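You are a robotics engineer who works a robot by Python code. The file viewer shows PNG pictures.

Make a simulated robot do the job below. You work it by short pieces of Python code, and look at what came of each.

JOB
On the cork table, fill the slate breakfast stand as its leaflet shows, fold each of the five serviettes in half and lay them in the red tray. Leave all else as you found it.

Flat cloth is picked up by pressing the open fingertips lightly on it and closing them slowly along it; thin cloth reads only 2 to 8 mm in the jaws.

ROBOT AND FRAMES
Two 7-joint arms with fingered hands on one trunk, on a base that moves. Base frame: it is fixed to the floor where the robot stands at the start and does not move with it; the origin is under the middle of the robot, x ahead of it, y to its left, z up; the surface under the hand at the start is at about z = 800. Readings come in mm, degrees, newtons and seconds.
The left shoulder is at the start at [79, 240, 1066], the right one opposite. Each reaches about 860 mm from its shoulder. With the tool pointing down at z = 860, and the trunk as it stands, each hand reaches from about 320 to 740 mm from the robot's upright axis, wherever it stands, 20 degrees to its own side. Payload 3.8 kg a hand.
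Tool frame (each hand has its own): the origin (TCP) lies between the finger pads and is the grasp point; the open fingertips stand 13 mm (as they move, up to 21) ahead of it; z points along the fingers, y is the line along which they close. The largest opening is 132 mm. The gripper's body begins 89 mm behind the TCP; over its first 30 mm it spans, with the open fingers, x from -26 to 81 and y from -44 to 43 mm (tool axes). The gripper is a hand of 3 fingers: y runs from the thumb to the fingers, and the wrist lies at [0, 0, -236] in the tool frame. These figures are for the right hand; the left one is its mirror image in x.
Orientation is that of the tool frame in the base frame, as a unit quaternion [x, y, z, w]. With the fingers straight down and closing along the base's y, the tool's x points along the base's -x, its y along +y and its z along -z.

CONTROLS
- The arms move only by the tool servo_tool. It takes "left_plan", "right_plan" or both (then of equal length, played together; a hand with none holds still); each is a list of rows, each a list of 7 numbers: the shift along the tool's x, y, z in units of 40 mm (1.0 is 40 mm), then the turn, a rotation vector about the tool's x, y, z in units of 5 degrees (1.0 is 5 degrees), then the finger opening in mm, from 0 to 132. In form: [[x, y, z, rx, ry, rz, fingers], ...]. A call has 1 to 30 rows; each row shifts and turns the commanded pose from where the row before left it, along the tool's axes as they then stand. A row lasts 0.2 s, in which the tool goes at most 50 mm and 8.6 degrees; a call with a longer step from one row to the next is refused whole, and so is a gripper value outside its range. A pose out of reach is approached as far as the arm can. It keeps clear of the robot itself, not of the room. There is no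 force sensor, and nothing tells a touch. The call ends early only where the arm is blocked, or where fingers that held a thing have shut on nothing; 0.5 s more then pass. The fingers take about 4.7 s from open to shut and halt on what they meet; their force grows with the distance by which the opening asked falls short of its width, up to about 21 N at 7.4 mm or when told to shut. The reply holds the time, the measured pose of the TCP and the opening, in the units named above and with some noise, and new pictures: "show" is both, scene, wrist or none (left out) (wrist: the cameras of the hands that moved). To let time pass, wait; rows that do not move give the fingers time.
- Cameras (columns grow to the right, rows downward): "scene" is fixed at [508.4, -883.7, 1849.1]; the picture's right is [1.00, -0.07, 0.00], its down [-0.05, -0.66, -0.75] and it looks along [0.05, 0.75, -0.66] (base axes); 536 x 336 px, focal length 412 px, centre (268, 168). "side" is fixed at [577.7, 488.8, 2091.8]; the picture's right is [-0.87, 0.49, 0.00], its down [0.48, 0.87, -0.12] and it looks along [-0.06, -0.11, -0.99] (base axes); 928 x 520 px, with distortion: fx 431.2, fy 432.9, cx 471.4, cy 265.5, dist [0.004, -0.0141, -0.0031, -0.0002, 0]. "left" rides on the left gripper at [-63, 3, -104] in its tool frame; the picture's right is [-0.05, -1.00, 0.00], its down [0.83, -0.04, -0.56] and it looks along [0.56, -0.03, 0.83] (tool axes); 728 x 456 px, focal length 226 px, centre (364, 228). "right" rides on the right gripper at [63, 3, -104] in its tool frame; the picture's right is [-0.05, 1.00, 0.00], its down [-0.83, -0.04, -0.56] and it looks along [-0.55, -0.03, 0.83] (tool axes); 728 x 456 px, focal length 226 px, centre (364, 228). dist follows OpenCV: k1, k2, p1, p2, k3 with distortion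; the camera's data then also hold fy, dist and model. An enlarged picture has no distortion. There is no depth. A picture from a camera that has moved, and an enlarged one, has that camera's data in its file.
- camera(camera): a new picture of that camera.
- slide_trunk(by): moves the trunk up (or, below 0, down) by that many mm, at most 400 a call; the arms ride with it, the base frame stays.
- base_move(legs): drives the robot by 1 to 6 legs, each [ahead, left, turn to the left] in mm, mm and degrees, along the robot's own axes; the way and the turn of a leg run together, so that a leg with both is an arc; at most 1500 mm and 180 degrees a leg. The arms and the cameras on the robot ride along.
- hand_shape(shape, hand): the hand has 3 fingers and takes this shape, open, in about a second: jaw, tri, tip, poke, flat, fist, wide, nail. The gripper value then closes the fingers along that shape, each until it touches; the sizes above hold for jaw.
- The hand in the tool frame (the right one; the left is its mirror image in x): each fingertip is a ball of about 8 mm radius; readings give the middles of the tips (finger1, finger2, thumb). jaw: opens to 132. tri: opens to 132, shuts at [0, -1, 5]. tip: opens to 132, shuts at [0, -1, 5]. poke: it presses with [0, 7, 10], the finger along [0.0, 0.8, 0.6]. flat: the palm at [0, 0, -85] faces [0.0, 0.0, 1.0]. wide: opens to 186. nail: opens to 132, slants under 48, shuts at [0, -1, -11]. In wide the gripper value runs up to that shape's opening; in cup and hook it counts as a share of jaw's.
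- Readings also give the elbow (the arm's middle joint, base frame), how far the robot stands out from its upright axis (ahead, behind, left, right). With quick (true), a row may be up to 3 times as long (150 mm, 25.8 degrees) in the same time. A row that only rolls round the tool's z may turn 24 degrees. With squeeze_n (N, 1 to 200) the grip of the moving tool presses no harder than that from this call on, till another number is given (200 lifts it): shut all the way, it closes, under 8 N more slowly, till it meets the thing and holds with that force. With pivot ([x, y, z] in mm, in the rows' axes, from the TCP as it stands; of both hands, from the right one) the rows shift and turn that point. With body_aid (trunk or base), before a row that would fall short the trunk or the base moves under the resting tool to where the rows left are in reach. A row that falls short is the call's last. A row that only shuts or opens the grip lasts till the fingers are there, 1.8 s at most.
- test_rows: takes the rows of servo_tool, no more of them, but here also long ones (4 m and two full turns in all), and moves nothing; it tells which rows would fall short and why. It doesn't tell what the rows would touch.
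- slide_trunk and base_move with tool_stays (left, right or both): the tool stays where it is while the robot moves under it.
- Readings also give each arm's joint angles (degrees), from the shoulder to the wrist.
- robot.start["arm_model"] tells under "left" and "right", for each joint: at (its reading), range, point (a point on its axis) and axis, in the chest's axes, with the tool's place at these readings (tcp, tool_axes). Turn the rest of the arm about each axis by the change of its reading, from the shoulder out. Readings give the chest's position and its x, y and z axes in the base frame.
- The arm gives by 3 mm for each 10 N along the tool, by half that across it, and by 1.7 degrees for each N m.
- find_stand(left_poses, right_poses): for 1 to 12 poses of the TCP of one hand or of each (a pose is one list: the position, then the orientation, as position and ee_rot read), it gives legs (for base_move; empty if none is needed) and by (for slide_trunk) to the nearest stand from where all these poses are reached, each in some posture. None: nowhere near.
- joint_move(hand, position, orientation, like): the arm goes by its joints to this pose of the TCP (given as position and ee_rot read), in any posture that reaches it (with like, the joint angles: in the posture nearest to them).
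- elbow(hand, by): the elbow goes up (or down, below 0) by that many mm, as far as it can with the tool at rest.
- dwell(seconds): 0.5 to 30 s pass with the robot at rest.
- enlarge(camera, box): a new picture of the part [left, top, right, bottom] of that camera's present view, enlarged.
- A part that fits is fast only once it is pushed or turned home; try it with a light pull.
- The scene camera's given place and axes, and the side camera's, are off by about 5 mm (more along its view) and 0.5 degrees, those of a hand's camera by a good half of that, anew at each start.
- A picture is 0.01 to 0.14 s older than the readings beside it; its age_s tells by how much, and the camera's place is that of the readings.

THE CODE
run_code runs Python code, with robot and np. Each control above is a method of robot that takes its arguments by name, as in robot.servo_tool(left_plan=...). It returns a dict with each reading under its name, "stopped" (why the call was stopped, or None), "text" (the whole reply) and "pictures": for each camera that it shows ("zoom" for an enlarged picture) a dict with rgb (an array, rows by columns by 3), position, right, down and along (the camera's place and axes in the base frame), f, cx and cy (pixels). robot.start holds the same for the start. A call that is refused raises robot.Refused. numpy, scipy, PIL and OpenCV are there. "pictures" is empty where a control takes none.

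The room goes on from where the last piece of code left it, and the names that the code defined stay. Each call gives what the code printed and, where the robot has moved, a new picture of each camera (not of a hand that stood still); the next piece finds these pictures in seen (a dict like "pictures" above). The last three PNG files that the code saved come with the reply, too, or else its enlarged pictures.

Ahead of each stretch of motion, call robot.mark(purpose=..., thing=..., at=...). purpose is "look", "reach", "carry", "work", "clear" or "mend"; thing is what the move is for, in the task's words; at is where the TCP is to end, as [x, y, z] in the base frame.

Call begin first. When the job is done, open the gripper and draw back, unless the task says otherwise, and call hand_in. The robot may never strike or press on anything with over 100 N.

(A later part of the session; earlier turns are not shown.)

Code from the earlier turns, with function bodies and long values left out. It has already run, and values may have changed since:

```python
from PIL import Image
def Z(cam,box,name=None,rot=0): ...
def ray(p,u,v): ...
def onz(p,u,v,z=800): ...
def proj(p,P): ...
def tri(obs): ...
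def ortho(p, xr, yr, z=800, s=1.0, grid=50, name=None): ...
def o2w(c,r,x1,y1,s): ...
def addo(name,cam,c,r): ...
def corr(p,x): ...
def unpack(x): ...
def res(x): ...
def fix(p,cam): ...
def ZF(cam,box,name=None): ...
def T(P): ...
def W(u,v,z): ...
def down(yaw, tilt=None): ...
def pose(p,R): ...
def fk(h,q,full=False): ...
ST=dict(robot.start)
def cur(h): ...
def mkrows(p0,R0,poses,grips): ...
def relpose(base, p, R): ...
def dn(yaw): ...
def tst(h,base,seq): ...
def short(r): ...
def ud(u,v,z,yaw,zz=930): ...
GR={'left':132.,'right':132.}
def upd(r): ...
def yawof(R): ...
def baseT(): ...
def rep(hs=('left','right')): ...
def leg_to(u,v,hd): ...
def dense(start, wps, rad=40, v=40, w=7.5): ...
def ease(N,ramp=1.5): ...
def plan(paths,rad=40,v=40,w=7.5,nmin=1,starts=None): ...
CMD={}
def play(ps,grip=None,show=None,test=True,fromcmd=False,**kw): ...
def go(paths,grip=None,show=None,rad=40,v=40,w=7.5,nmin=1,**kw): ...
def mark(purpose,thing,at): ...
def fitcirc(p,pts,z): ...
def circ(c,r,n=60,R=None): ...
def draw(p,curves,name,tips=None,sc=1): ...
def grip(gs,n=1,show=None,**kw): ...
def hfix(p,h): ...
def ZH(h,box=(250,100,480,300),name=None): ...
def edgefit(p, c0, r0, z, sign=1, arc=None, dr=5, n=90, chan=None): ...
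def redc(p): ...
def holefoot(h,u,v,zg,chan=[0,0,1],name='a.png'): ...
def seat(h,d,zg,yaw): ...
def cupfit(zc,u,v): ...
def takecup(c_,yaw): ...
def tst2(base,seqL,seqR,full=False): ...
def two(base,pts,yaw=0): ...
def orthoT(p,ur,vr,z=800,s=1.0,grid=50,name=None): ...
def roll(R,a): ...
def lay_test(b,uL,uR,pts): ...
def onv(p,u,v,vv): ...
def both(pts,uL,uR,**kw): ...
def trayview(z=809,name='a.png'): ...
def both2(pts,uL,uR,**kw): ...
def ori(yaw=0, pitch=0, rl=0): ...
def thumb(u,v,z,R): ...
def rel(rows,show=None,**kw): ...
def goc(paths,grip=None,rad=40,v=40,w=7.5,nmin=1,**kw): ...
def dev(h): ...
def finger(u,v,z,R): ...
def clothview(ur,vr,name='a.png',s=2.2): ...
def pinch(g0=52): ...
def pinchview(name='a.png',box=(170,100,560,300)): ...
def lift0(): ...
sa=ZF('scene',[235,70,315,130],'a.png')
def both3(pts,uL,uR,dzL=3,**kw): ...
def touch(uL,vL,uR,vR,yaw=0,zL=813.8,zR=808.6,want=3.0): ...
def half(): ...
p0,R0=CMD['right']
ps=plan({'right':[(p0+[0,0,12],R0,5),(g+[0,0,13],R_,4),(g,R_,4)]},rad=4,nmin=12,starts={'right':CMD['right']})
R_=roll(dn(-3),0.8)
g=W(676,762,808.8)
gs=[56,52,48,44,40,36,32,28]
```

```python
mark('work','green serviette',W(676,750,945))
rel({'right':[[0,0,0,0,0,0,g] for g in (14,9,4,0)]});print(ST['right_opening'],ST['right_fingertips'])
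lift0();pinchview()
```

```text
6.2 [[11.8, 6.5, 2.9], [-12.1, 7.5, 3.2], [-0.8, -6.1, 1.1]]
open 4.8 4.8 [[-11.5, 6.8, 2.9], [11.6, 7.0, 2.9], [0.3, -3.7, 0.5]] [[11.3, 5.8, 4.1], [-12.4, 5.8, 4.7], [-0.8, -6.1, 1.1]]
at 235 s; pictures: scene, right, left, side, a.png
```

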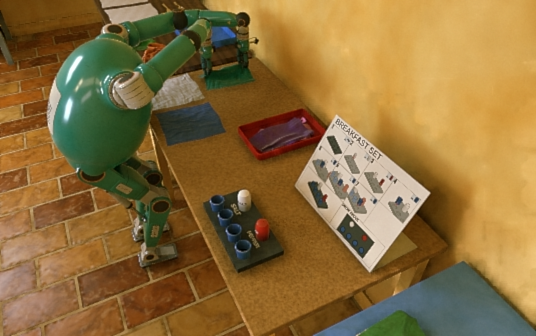

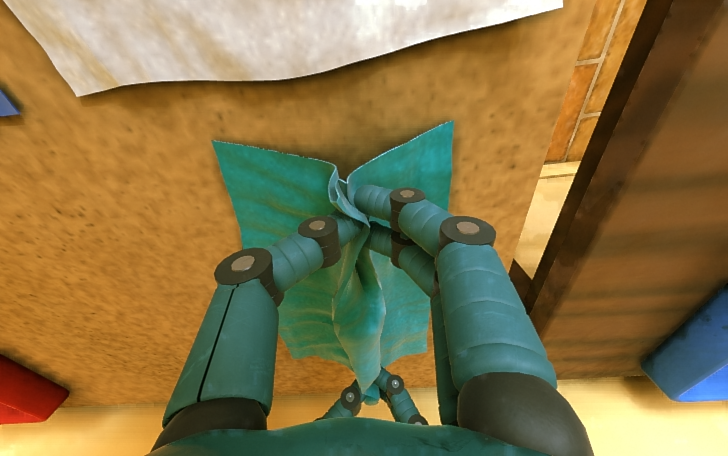

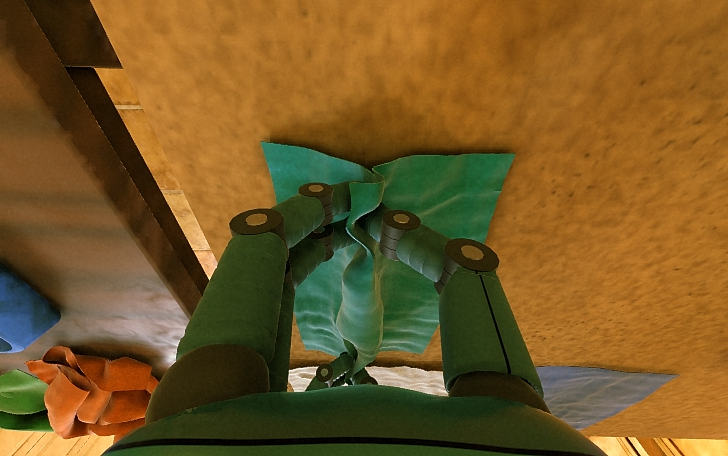

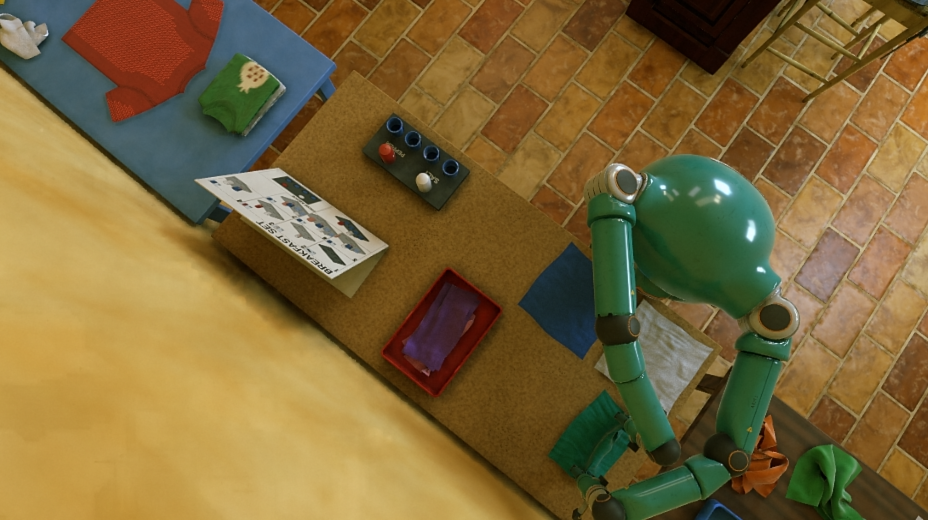

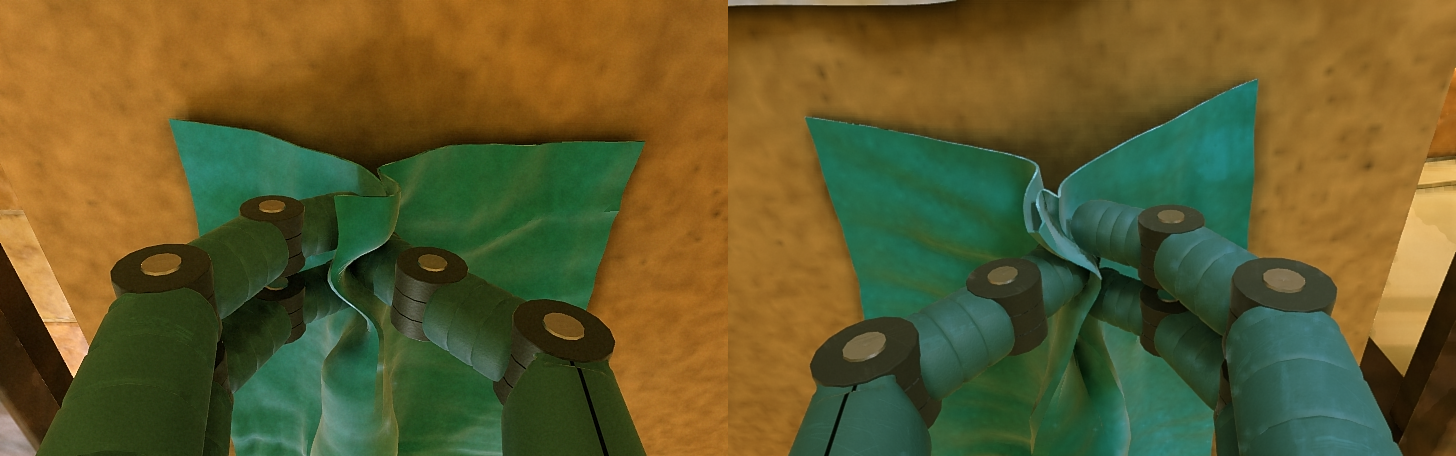

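```python
def carry(name,dist,uc=797,z=950):
    SB=(197,283,-25)
    R_=roll(dn(0),-8)
    pl,Rl=relpose(SB,W(uc+dist/2,324,z+3),R_); pr,Rr=relpose(SB,W(uc-dist/2,324,z),R_)
    a,b=cur('left'),cur('right')
    mark('work',name,pr)
    go({'left':[(a[0]+[0,0,70],a[1]),(pl,Rl)],'right':[(b[0]+[0,0,70],b[1]),(pr,Rr)]},v=22,rad=30)
    print(ST['left_opening'],ST['right_opening'])
    assert ST['left_opening']>.8 and ST['right_opening']>.8
    mark('carry',name,W(uc-dist/2,175,850))
    r=upd(robot.base_move(legs=[leg_to(*SB)]));rep()
    global sa
    sa=ZF('scene',[235,70,315,130],'a.png');pinchview('b.png',(220,80,510,330))
carry('green serviette',185)
```

```text
4.8 4.8
left T [888.4 326.8 953.6] yaw 0.5 zdir [-0.001, 0.142, -0.99] open 4.6 q [113.0, 64.0, -69.0, 66.0, -90.0, 106.0, -38.0] tips [[-11.8, 5.9, 3.3], [11.6, 7.0, 2.9], [0.3, -3.7, 0.5]]
right T [703.7 326.4 949.7] yaw 0.2 zdir [-0.002, 0.137, -0.991] open 4.6 q [144.0, 2.0, -95.0, 47.0, 129.0, -80.0, -45.0] tips [[11.3, 5.8, 4.1], [-12.4, 5.8, 4.7], [-0.8, -6.1, 1.1]]
base [193.3 287.7 -24.6] t 240.7 chest [113.8, 335.7, 1076.7]
at 241 s; pictures: scene, right, left, side, a.png, b.png
```

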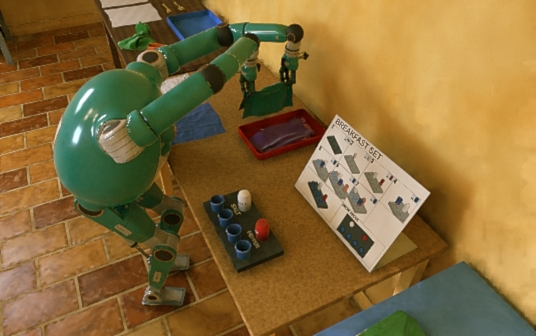

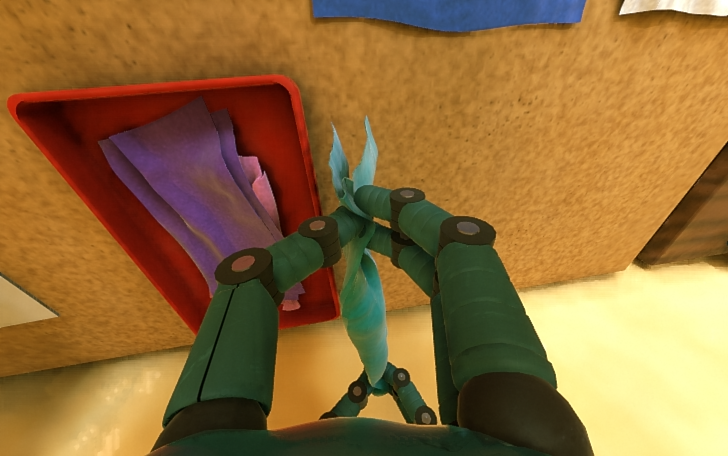

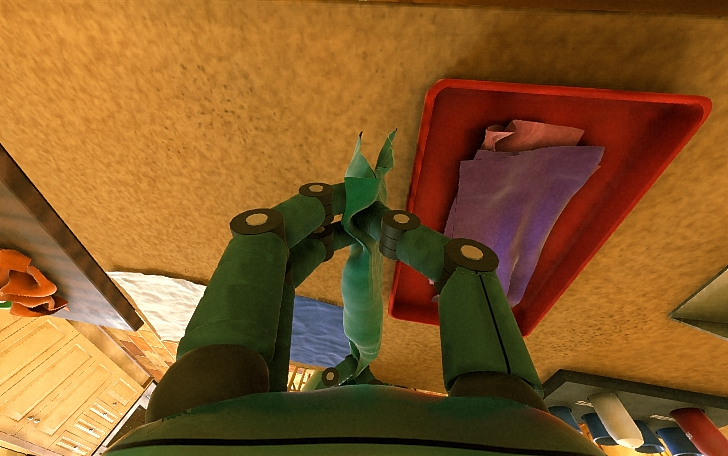

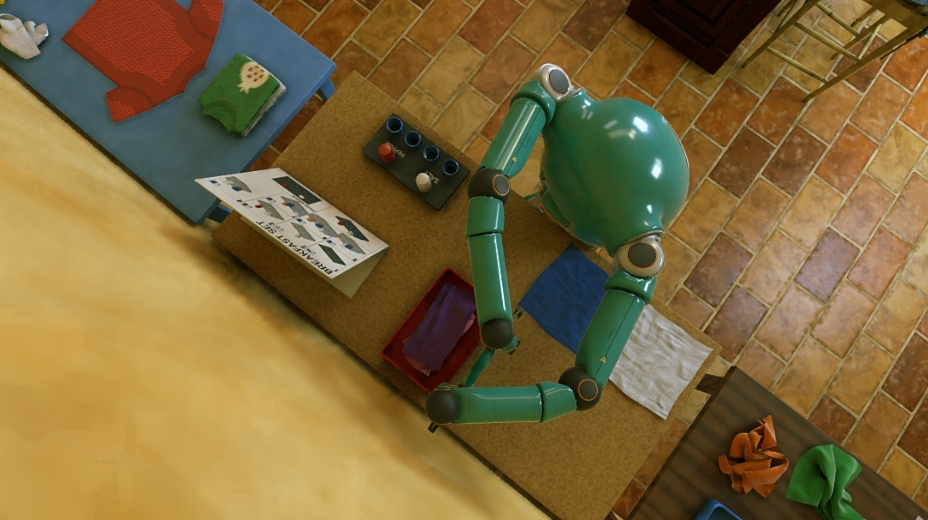

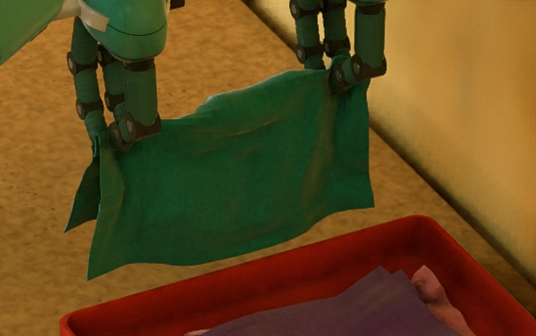

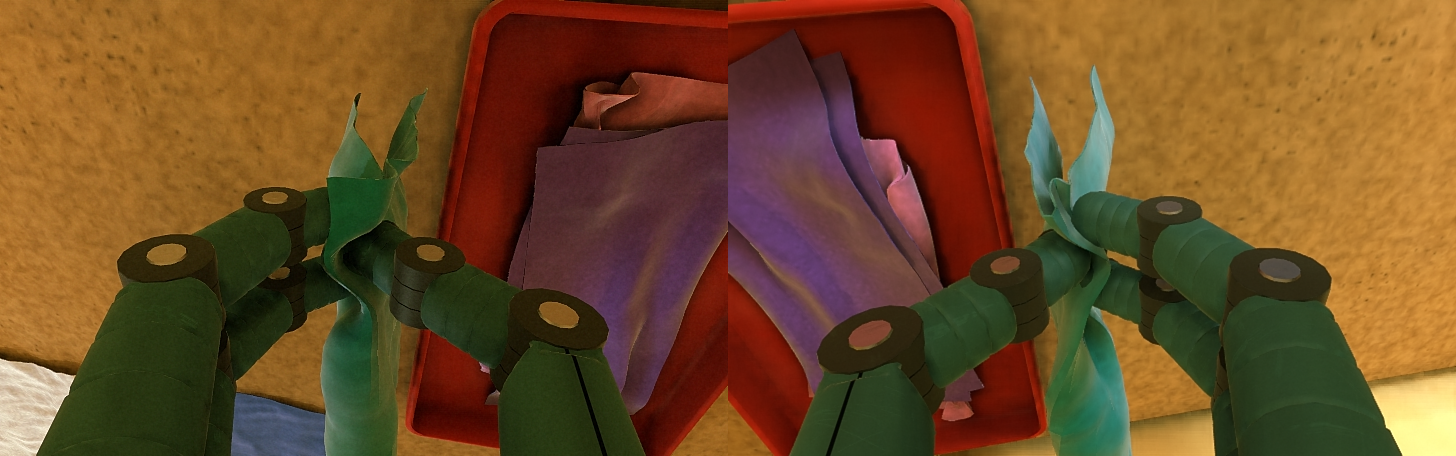

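```python
rep()
```

```text
left T [888.4 326.8 953.6] yaw 0.5 zdir [-0.001, 0.142, -0.99] open 4.6 q [113.0, 64.0, -69.0, 66.0, -90.0, 106.0, -38.0] tips [[-11.8, 5.9, 3.3], [11.6, 7.0, 2.9], [0.3, -3.7, 0.5]]
right T [703.7 326.4 949.7] yaw 0.2 zdir [-0.002, 0.137, -0.991] open 4.6 q [144.0, 2.0, -95.0, 47.0, 129.0, -80.0, -45.0] tips [[11.3, 5.8, 4.1], [-12.4, 5.8, 4.7], [-0.8, -6.1, 1.1]]
base [193.3 287.7 -24.6] t 240.7 chest [113.8, 335.7, 1076.7]
at 241 s; pictures: none, as the robot has not moved
```

```python
mark('carry','green serviette',W(704,175,852))
both3([(324,920,-9),(258,907,-8),(212,880,-6),(178,856,-4)],889,704,v=16,rad=18)
rep();trayview(825);pinchview('b.png',(200,80,600,330))
```

```text
left T [889.7 178.6 859.6] yaw 0.1 zdir [0.001, 0.069, -0.998] open 4.6 q [111.0, 40.0, -71.0, 44.0, -94.0, 95.0, -37.0] tips [[-11.8, 5.9, 3.3], [11.6, 7.0, 2.9], [0.3, -3.7, 0.5]]
right T [704.9 180.5 856.4] yaw 0.3 zdir [-0.003, 0.07, -0.998] open 4.6 q [135.0, 21.0, -104.0, 70.0, 121.0, -68.0, -46.0] tips [[11.3, 5.8, 4.1], [-12.4, 5.8, 4.7], [-0.8, -6.1, 1.1]]
base [193.5 288.2 -24.6] t 244.7 chest [113.1, 337.7, 1077.3]
at 245 s; pictures: scene, right, left, side, a.png, b.png
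```

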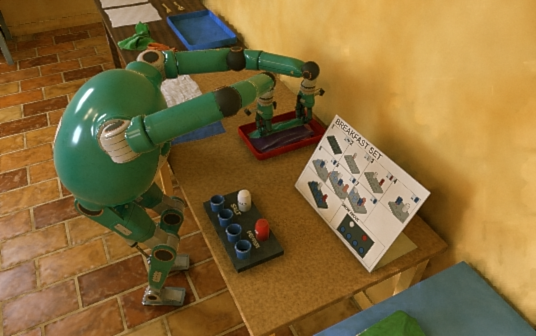

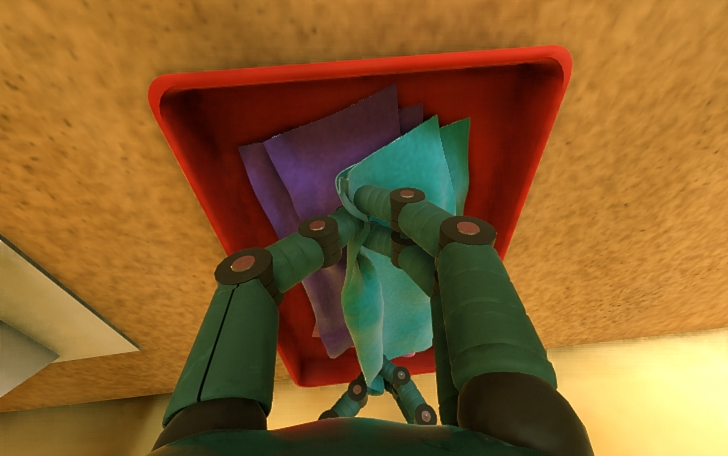

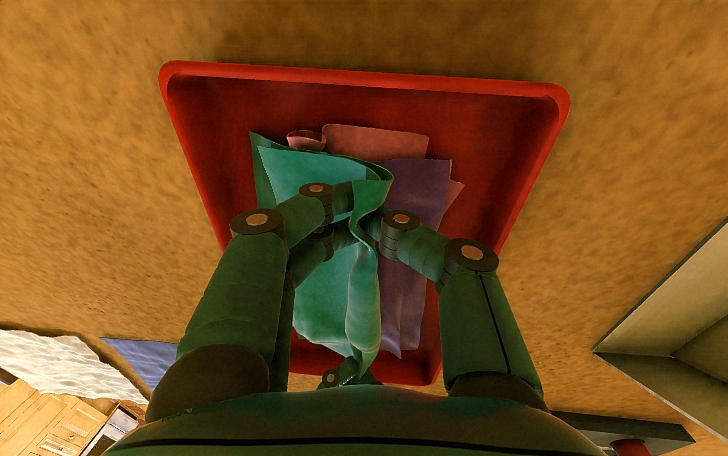

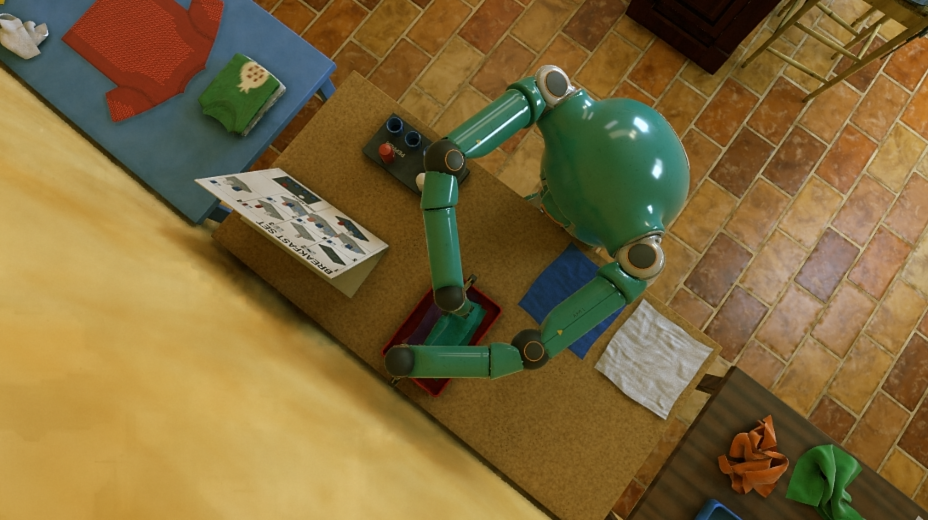

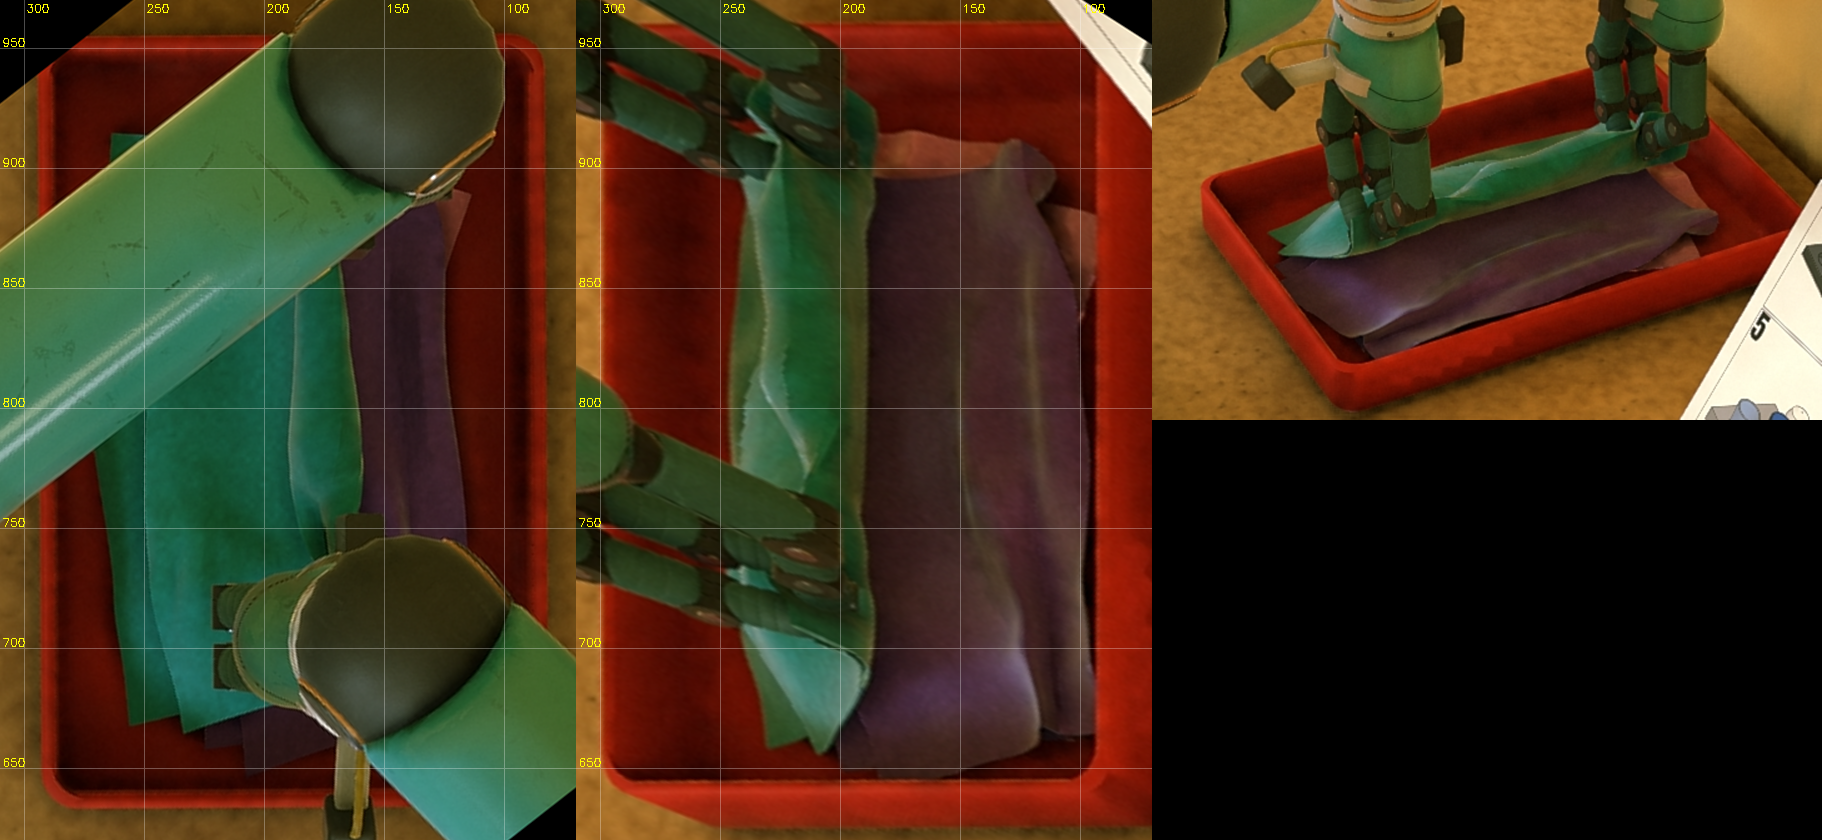

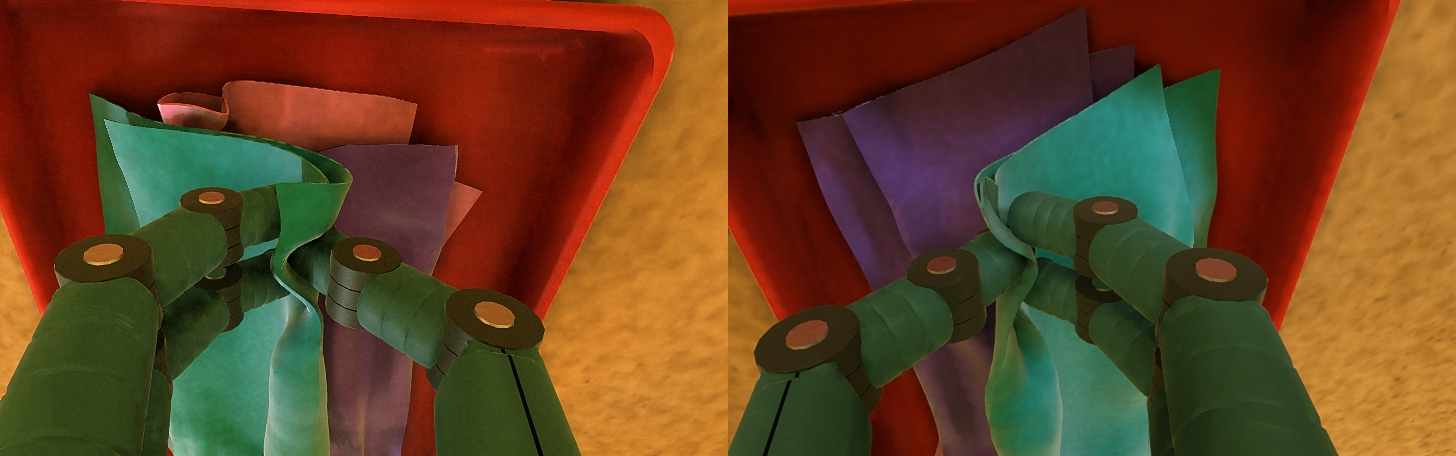

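```python
mark('carry','green serviette',W(704,168,850))
both3([(168,850,-4)],889,704,v=10)
mark('clear','green serviette',W(704,183,900))
rel({h:[[0,-2.5,-0.5,0,0,0,g] for g in (8,14,20,26,32,38)]+[[0,0,-d,0,0,0,g] for d,g in((10,42),(16,46),(20,50))] for h in('left','right')})
rep();trayview(828);pinchview('b.png',(200,80,600,330))
```

```text
left T [888.5 150.  900.8] yaw 0.1 zdir [0.001, 0.069, -0.998] open 48.4 q [118.0, 33.0, -71.0, 31.0, -94.0, 98.0, -41.0] tips [[-11.3, 32.7, 6.1], [11.7, 32.6, 5.8], [-0.1, -32.9, 3.8]]
right T [703.1 149.3 897.8] yaw -0.2 zdir [-0.002, 0.07, -0.998] open 48.4 q [138.0, 27.0, -103.0, 73.0, 123.0, -72.0, -48.0] tips [[11.9, 34.1, 6.3], [-12.7, 33.2, 5.6], [0.0, -34.3, 4.0]]
base [193.5 288.1 -24.6] t 248.0 chest [113.3, 337.7, 1076.8]
at 248 s; pictures: scene, right, left, side, a.png, b.png
```

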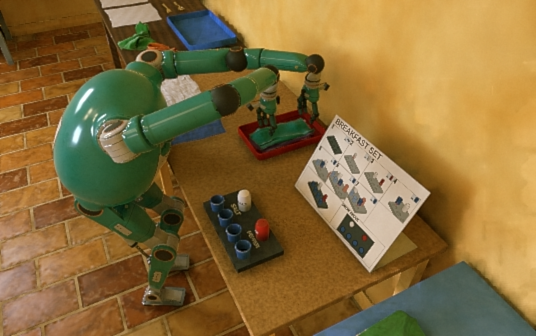

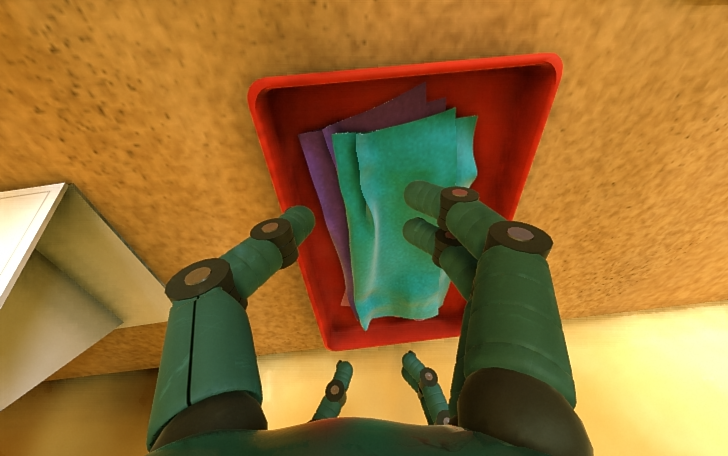

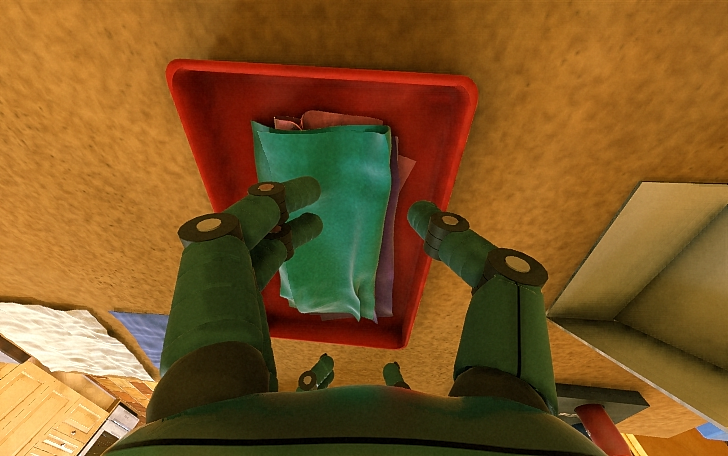

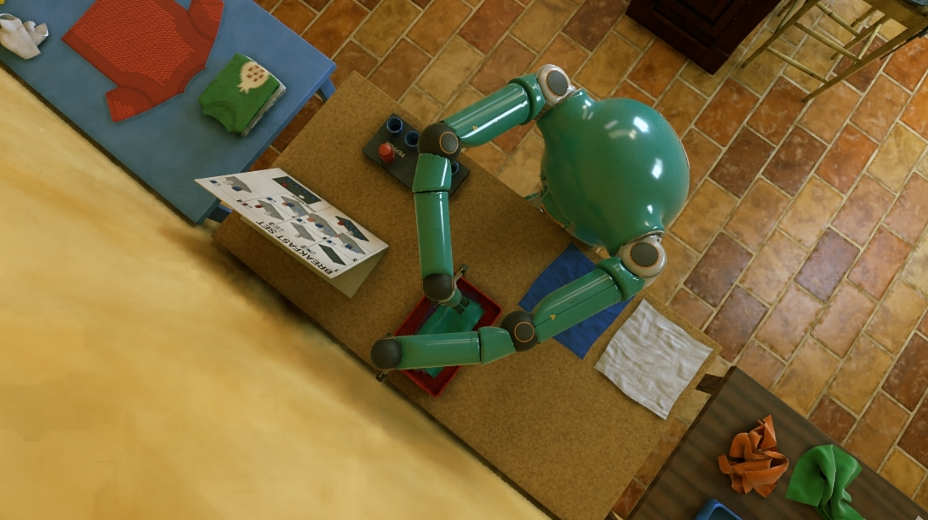

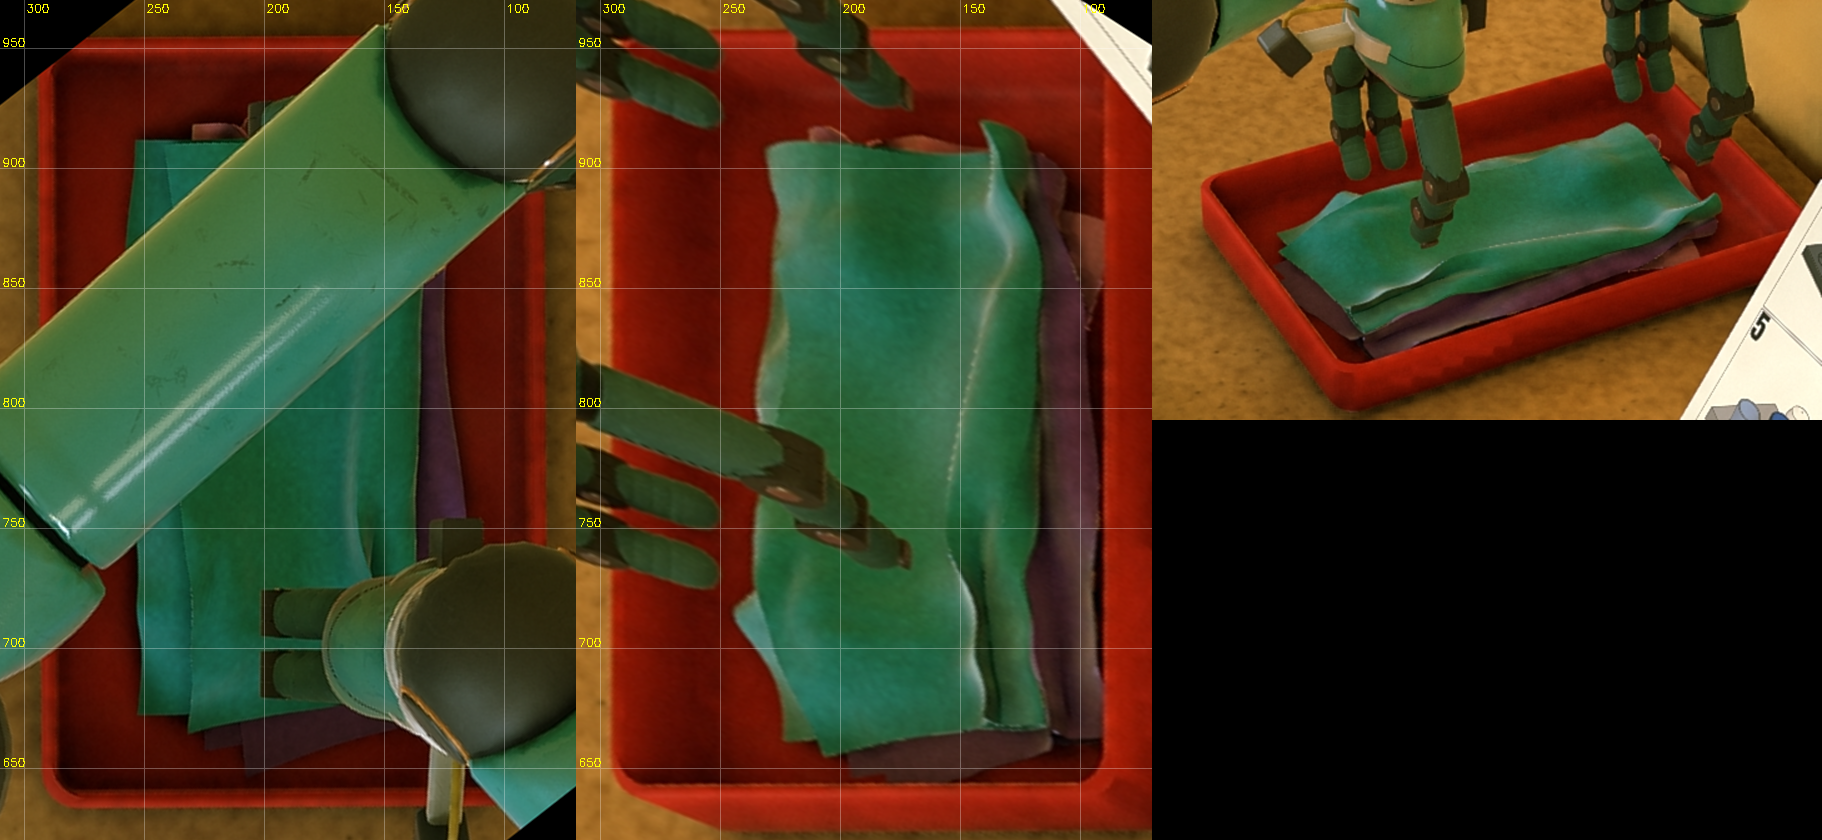

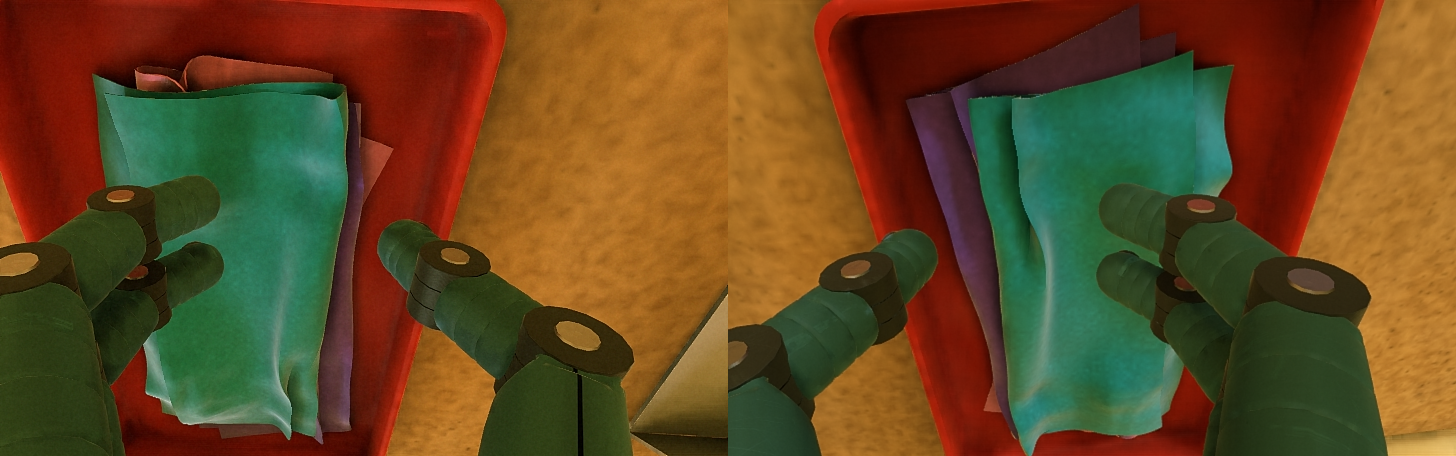

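```python
for b in [(30,585,-25),(50,560,-25),(60,540,-20),(70,520,-15)]:
    print(b,tst2(b,[(W(571,462,860),dn(0)),(W(571,462,813),dn(0)),(W(571,462,950),roll(dn(0),-8))],[(W(383,462,860),dn(0)),(W(383,462,808),dn(0)),(W(383,462,950),roll(dn(0),-8))]))
print(ST.keys())
```

```text
(30, 585, -25) every row is in reach
(50, 560, -25) every row is in reach
(60, 540, -20) every row is in reach
(70, 520, -15) every row is in reach
dict_keys(['stopped', 'text', 'time', 'left_position', 'left_ee_rot', 'left_opening', 'left_shape', 'left_fingertips', 'left_joint angles', 'left_elbow', 'right_position', 'right_ee_rot', 'right_opening', 'right_shape', 'right_fingertips', 'right_joint angles', 'right_elbow', 'trunk travel left (down, up)', 'robot x, y, heading', 'stands out', 'chest position', 'chest axes', 'pictures', 'arm_model', "left joints allow a turn about the tool's z of", "right joints allow a turn about the tool's z of", 'stopped in leg 1', 'right hand out of reach, approached as far as the arm can'])
at 248 s; pictures: scene, side
```

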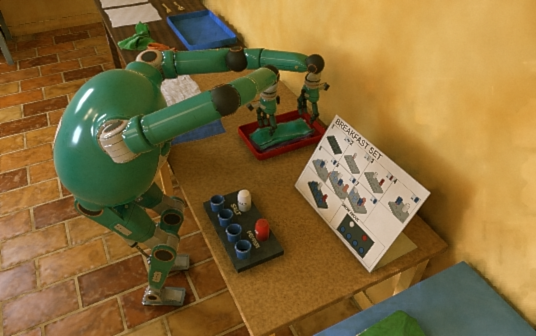

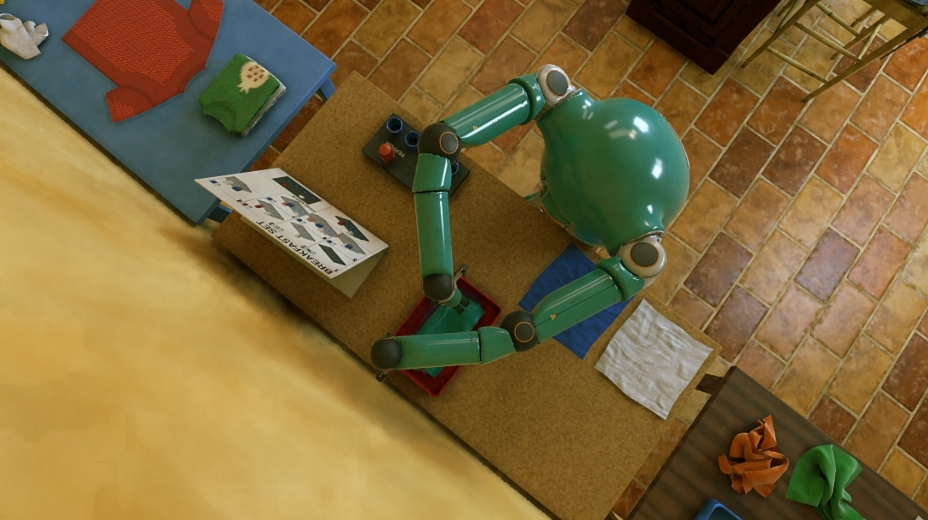

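```python
b=(-90,450,-25)
t=tst2(b,[(W(571,462,860),dn(0)),(W(571,462,810),dn(0)),(W(571,462,950),roll(dn(0),-8))],[(W(383,462,860),dn(0)),(W(383,462,805),dn(0)),(W(383,462,950),roll(dn(0),-8))])
print(t)
assert 'every row' in t
mark('reach','blue serviette',W(383,462,809))
r=upd(robot.base_move(legs=[leg_to(*b)]));print(r['stopped']);rep()
sb=ZF('side',[490,220,730,430])
Image.fromarray(orthoT(sb,(310,650),(280,890),802,2.4)).save('a.png')
clothview((330,630),(290,600),'b.png')
```

```text
every row is in reach
None
left T [606.  304.9 900.7] yaw -0.2 zdir [0.002, 0.069, -0.998] open 48.6 q [117.0, 33.0, -71.0, 31.0, -94.0, 98.0, -41.0] tips [[-11.3, 32.7, 6.1], [11.7, 32.6, 5.8], [-0.1, -32.9, 3.8]]
right T [420.6 305.2 898.2] yaw -0.6 zdir [-0.001, 0.067, -0.998] open 48.6 q [138.0, 27.0, -103.0, 73.0, 123.0, -72.0, -48.0] tips [[11.9, 34.1, 6.3], [-12.7, 33.2, 5.6], [0.0, -34.3, 4.0]]
base [-85.1 444.3 -24.8] t 250.5 chest [-207.8, 376.3, 1077.2]
at 250 s; pictures: scene, right, left, side, a.png, b.png
```

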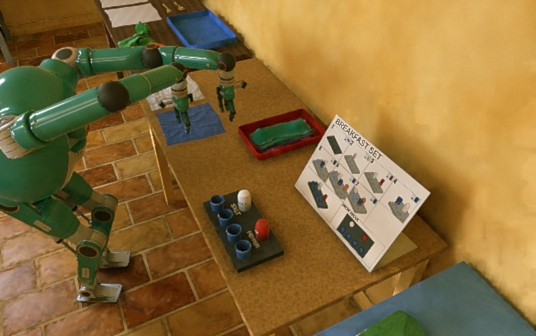

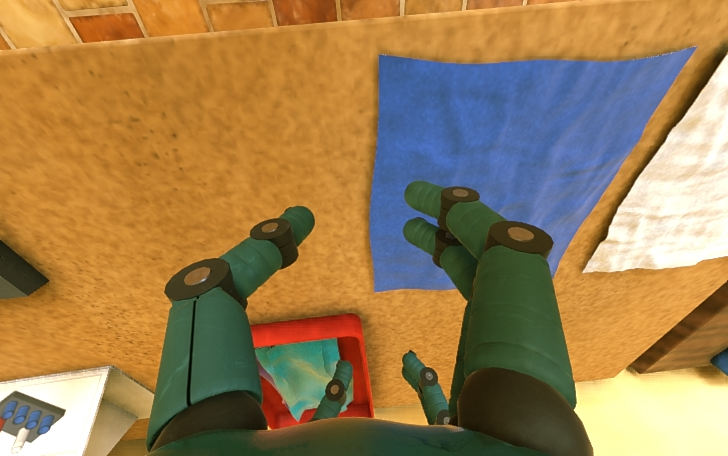

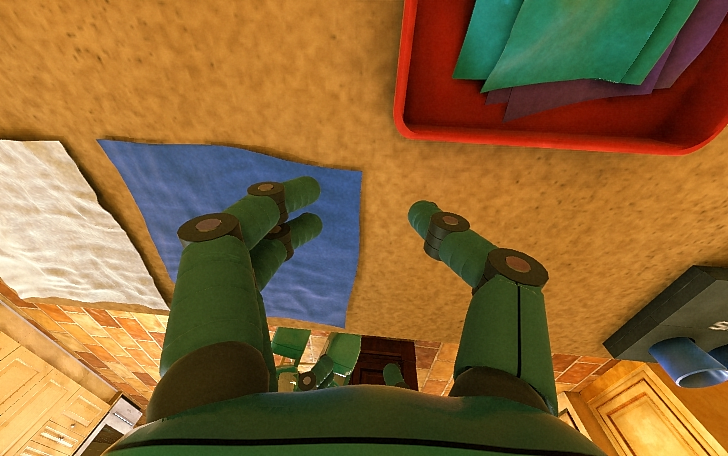

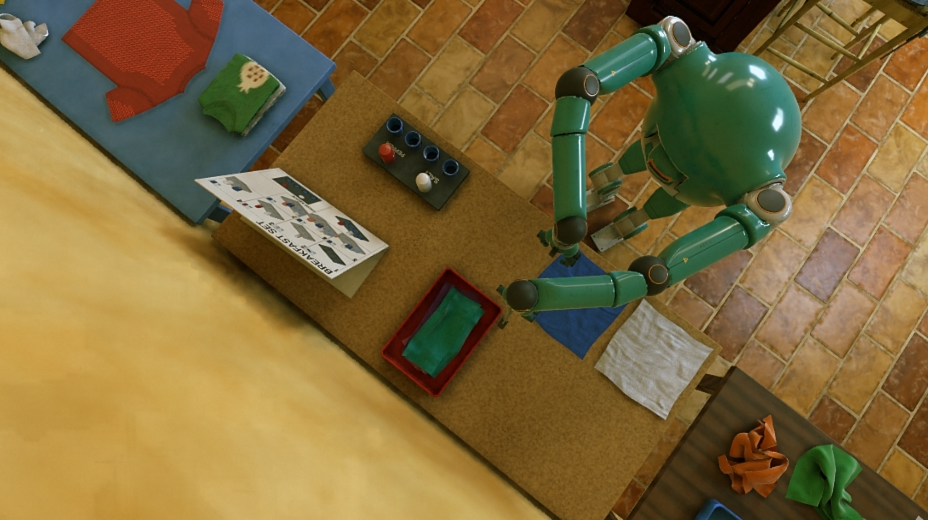

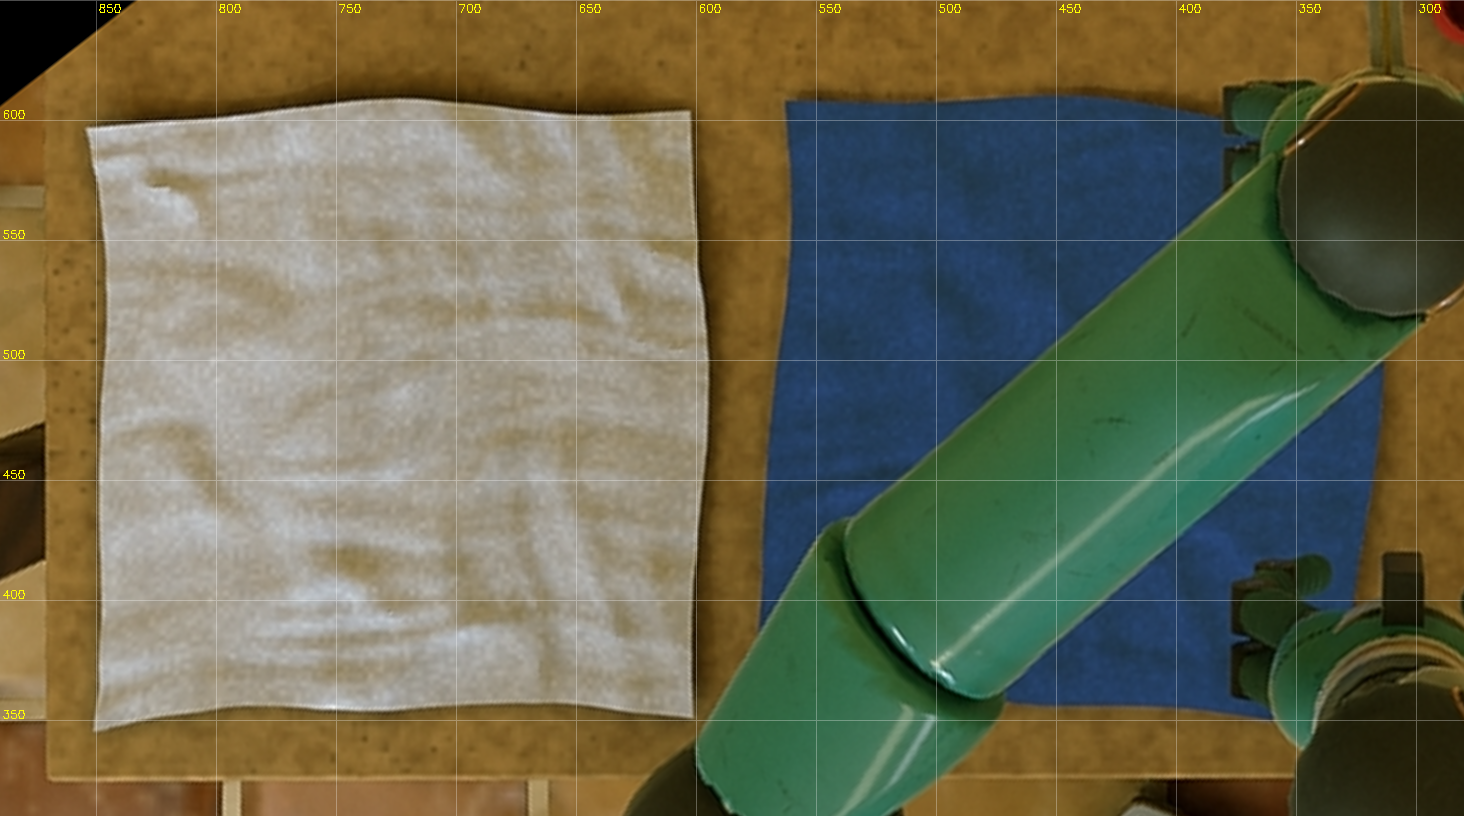

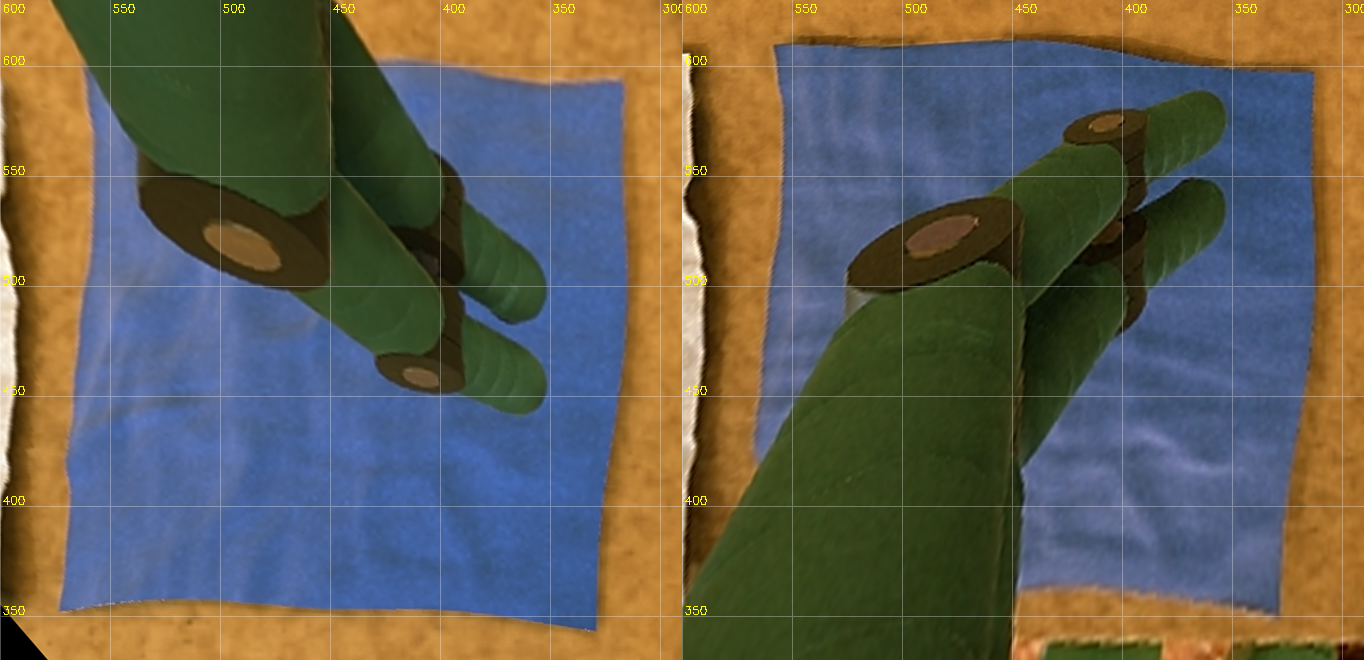

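```python
def touch(uL,vL,uR,vR,yaw=0,zL=814.3,zR=809.0,want=3.0,rL=-0.9,rR=0.1,g=60):
    RL,RR=roll(dn(yaw),rL),roll(dn(yaw),rR);gl,gr=W(uL,vL,zL),W(uR,vR,zR)
    go({'left':[(gl+[0,0,45],RL,30),(gl+[0,0,14],RL,20),(gl,RL,6)],'right':[(gr+[0,0,45],RR,30),(gr+[0,0,14],RR,20),(gr,RR,6)]},grip={'left':g,'right':g},rad=25)
    for it in range(2):
        d={h:dev(h)[2] for h in('left','right')};print('press',d,[cur(h)[0][2] for h in d])
        c={h:want-x for h,x in d.items()}
        if all(abs(x)<0.9 for x in c.values()): break
        rel({h:[[0,0,c[h],0,0,0,GR[h]]] for h in c})
mark('reach','blue serviette',W(385,460,809))
touch(578,448.5,385,460,yaw=-3.4)
rep();print(dev('left'),dev('right'))
pinchview('a.png');clothview((330,630),(290,600),'b.png')
```

```text
press {'left': np.float64(3.1000000000000227), 'right': np.float64(1.7999999999999545)} [np.float64(817.4), np.float64(810.8)]
press {'left': np.float64(2.8000123367519336), 'right': np.float64(2.799998172296)} [np.float64(817.2), np.float64(810.6)]
left T [577.6 447.9 817.2] yaw -3.6 zdir [0.003, 0.012, -1.0] open 59.2 q [97.0, 64.0, -68.0, 79.0, -92.0, 88.0, -32.0] tips [[-11.6, 37.5, 4.8], [12.0, 37.2, 6.2], [-1.1, -39.6, 4.4]]
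right T [384.8 460.6 810.6] yaw -3.4 zdir [-0.003, 0.003, -1.0] open 59.2 q [136.0, 2.0, -105.0, 64.0, 120.0, -67.0, -30.0] tips [[11.8, 37.4, 4.8], [-11.5, 37.7, 5.2], [0.0, -38.8, 3.3]]
base [-85.4 444.4 -24.8] t 253.6 chest [-208.8, 376.0, 1077.8]
[-0.4 -0.6  2.8] [-0.2  0.6  2.8]
at 254 s; pictures: scene, right, left, side, a.png, b.png
```

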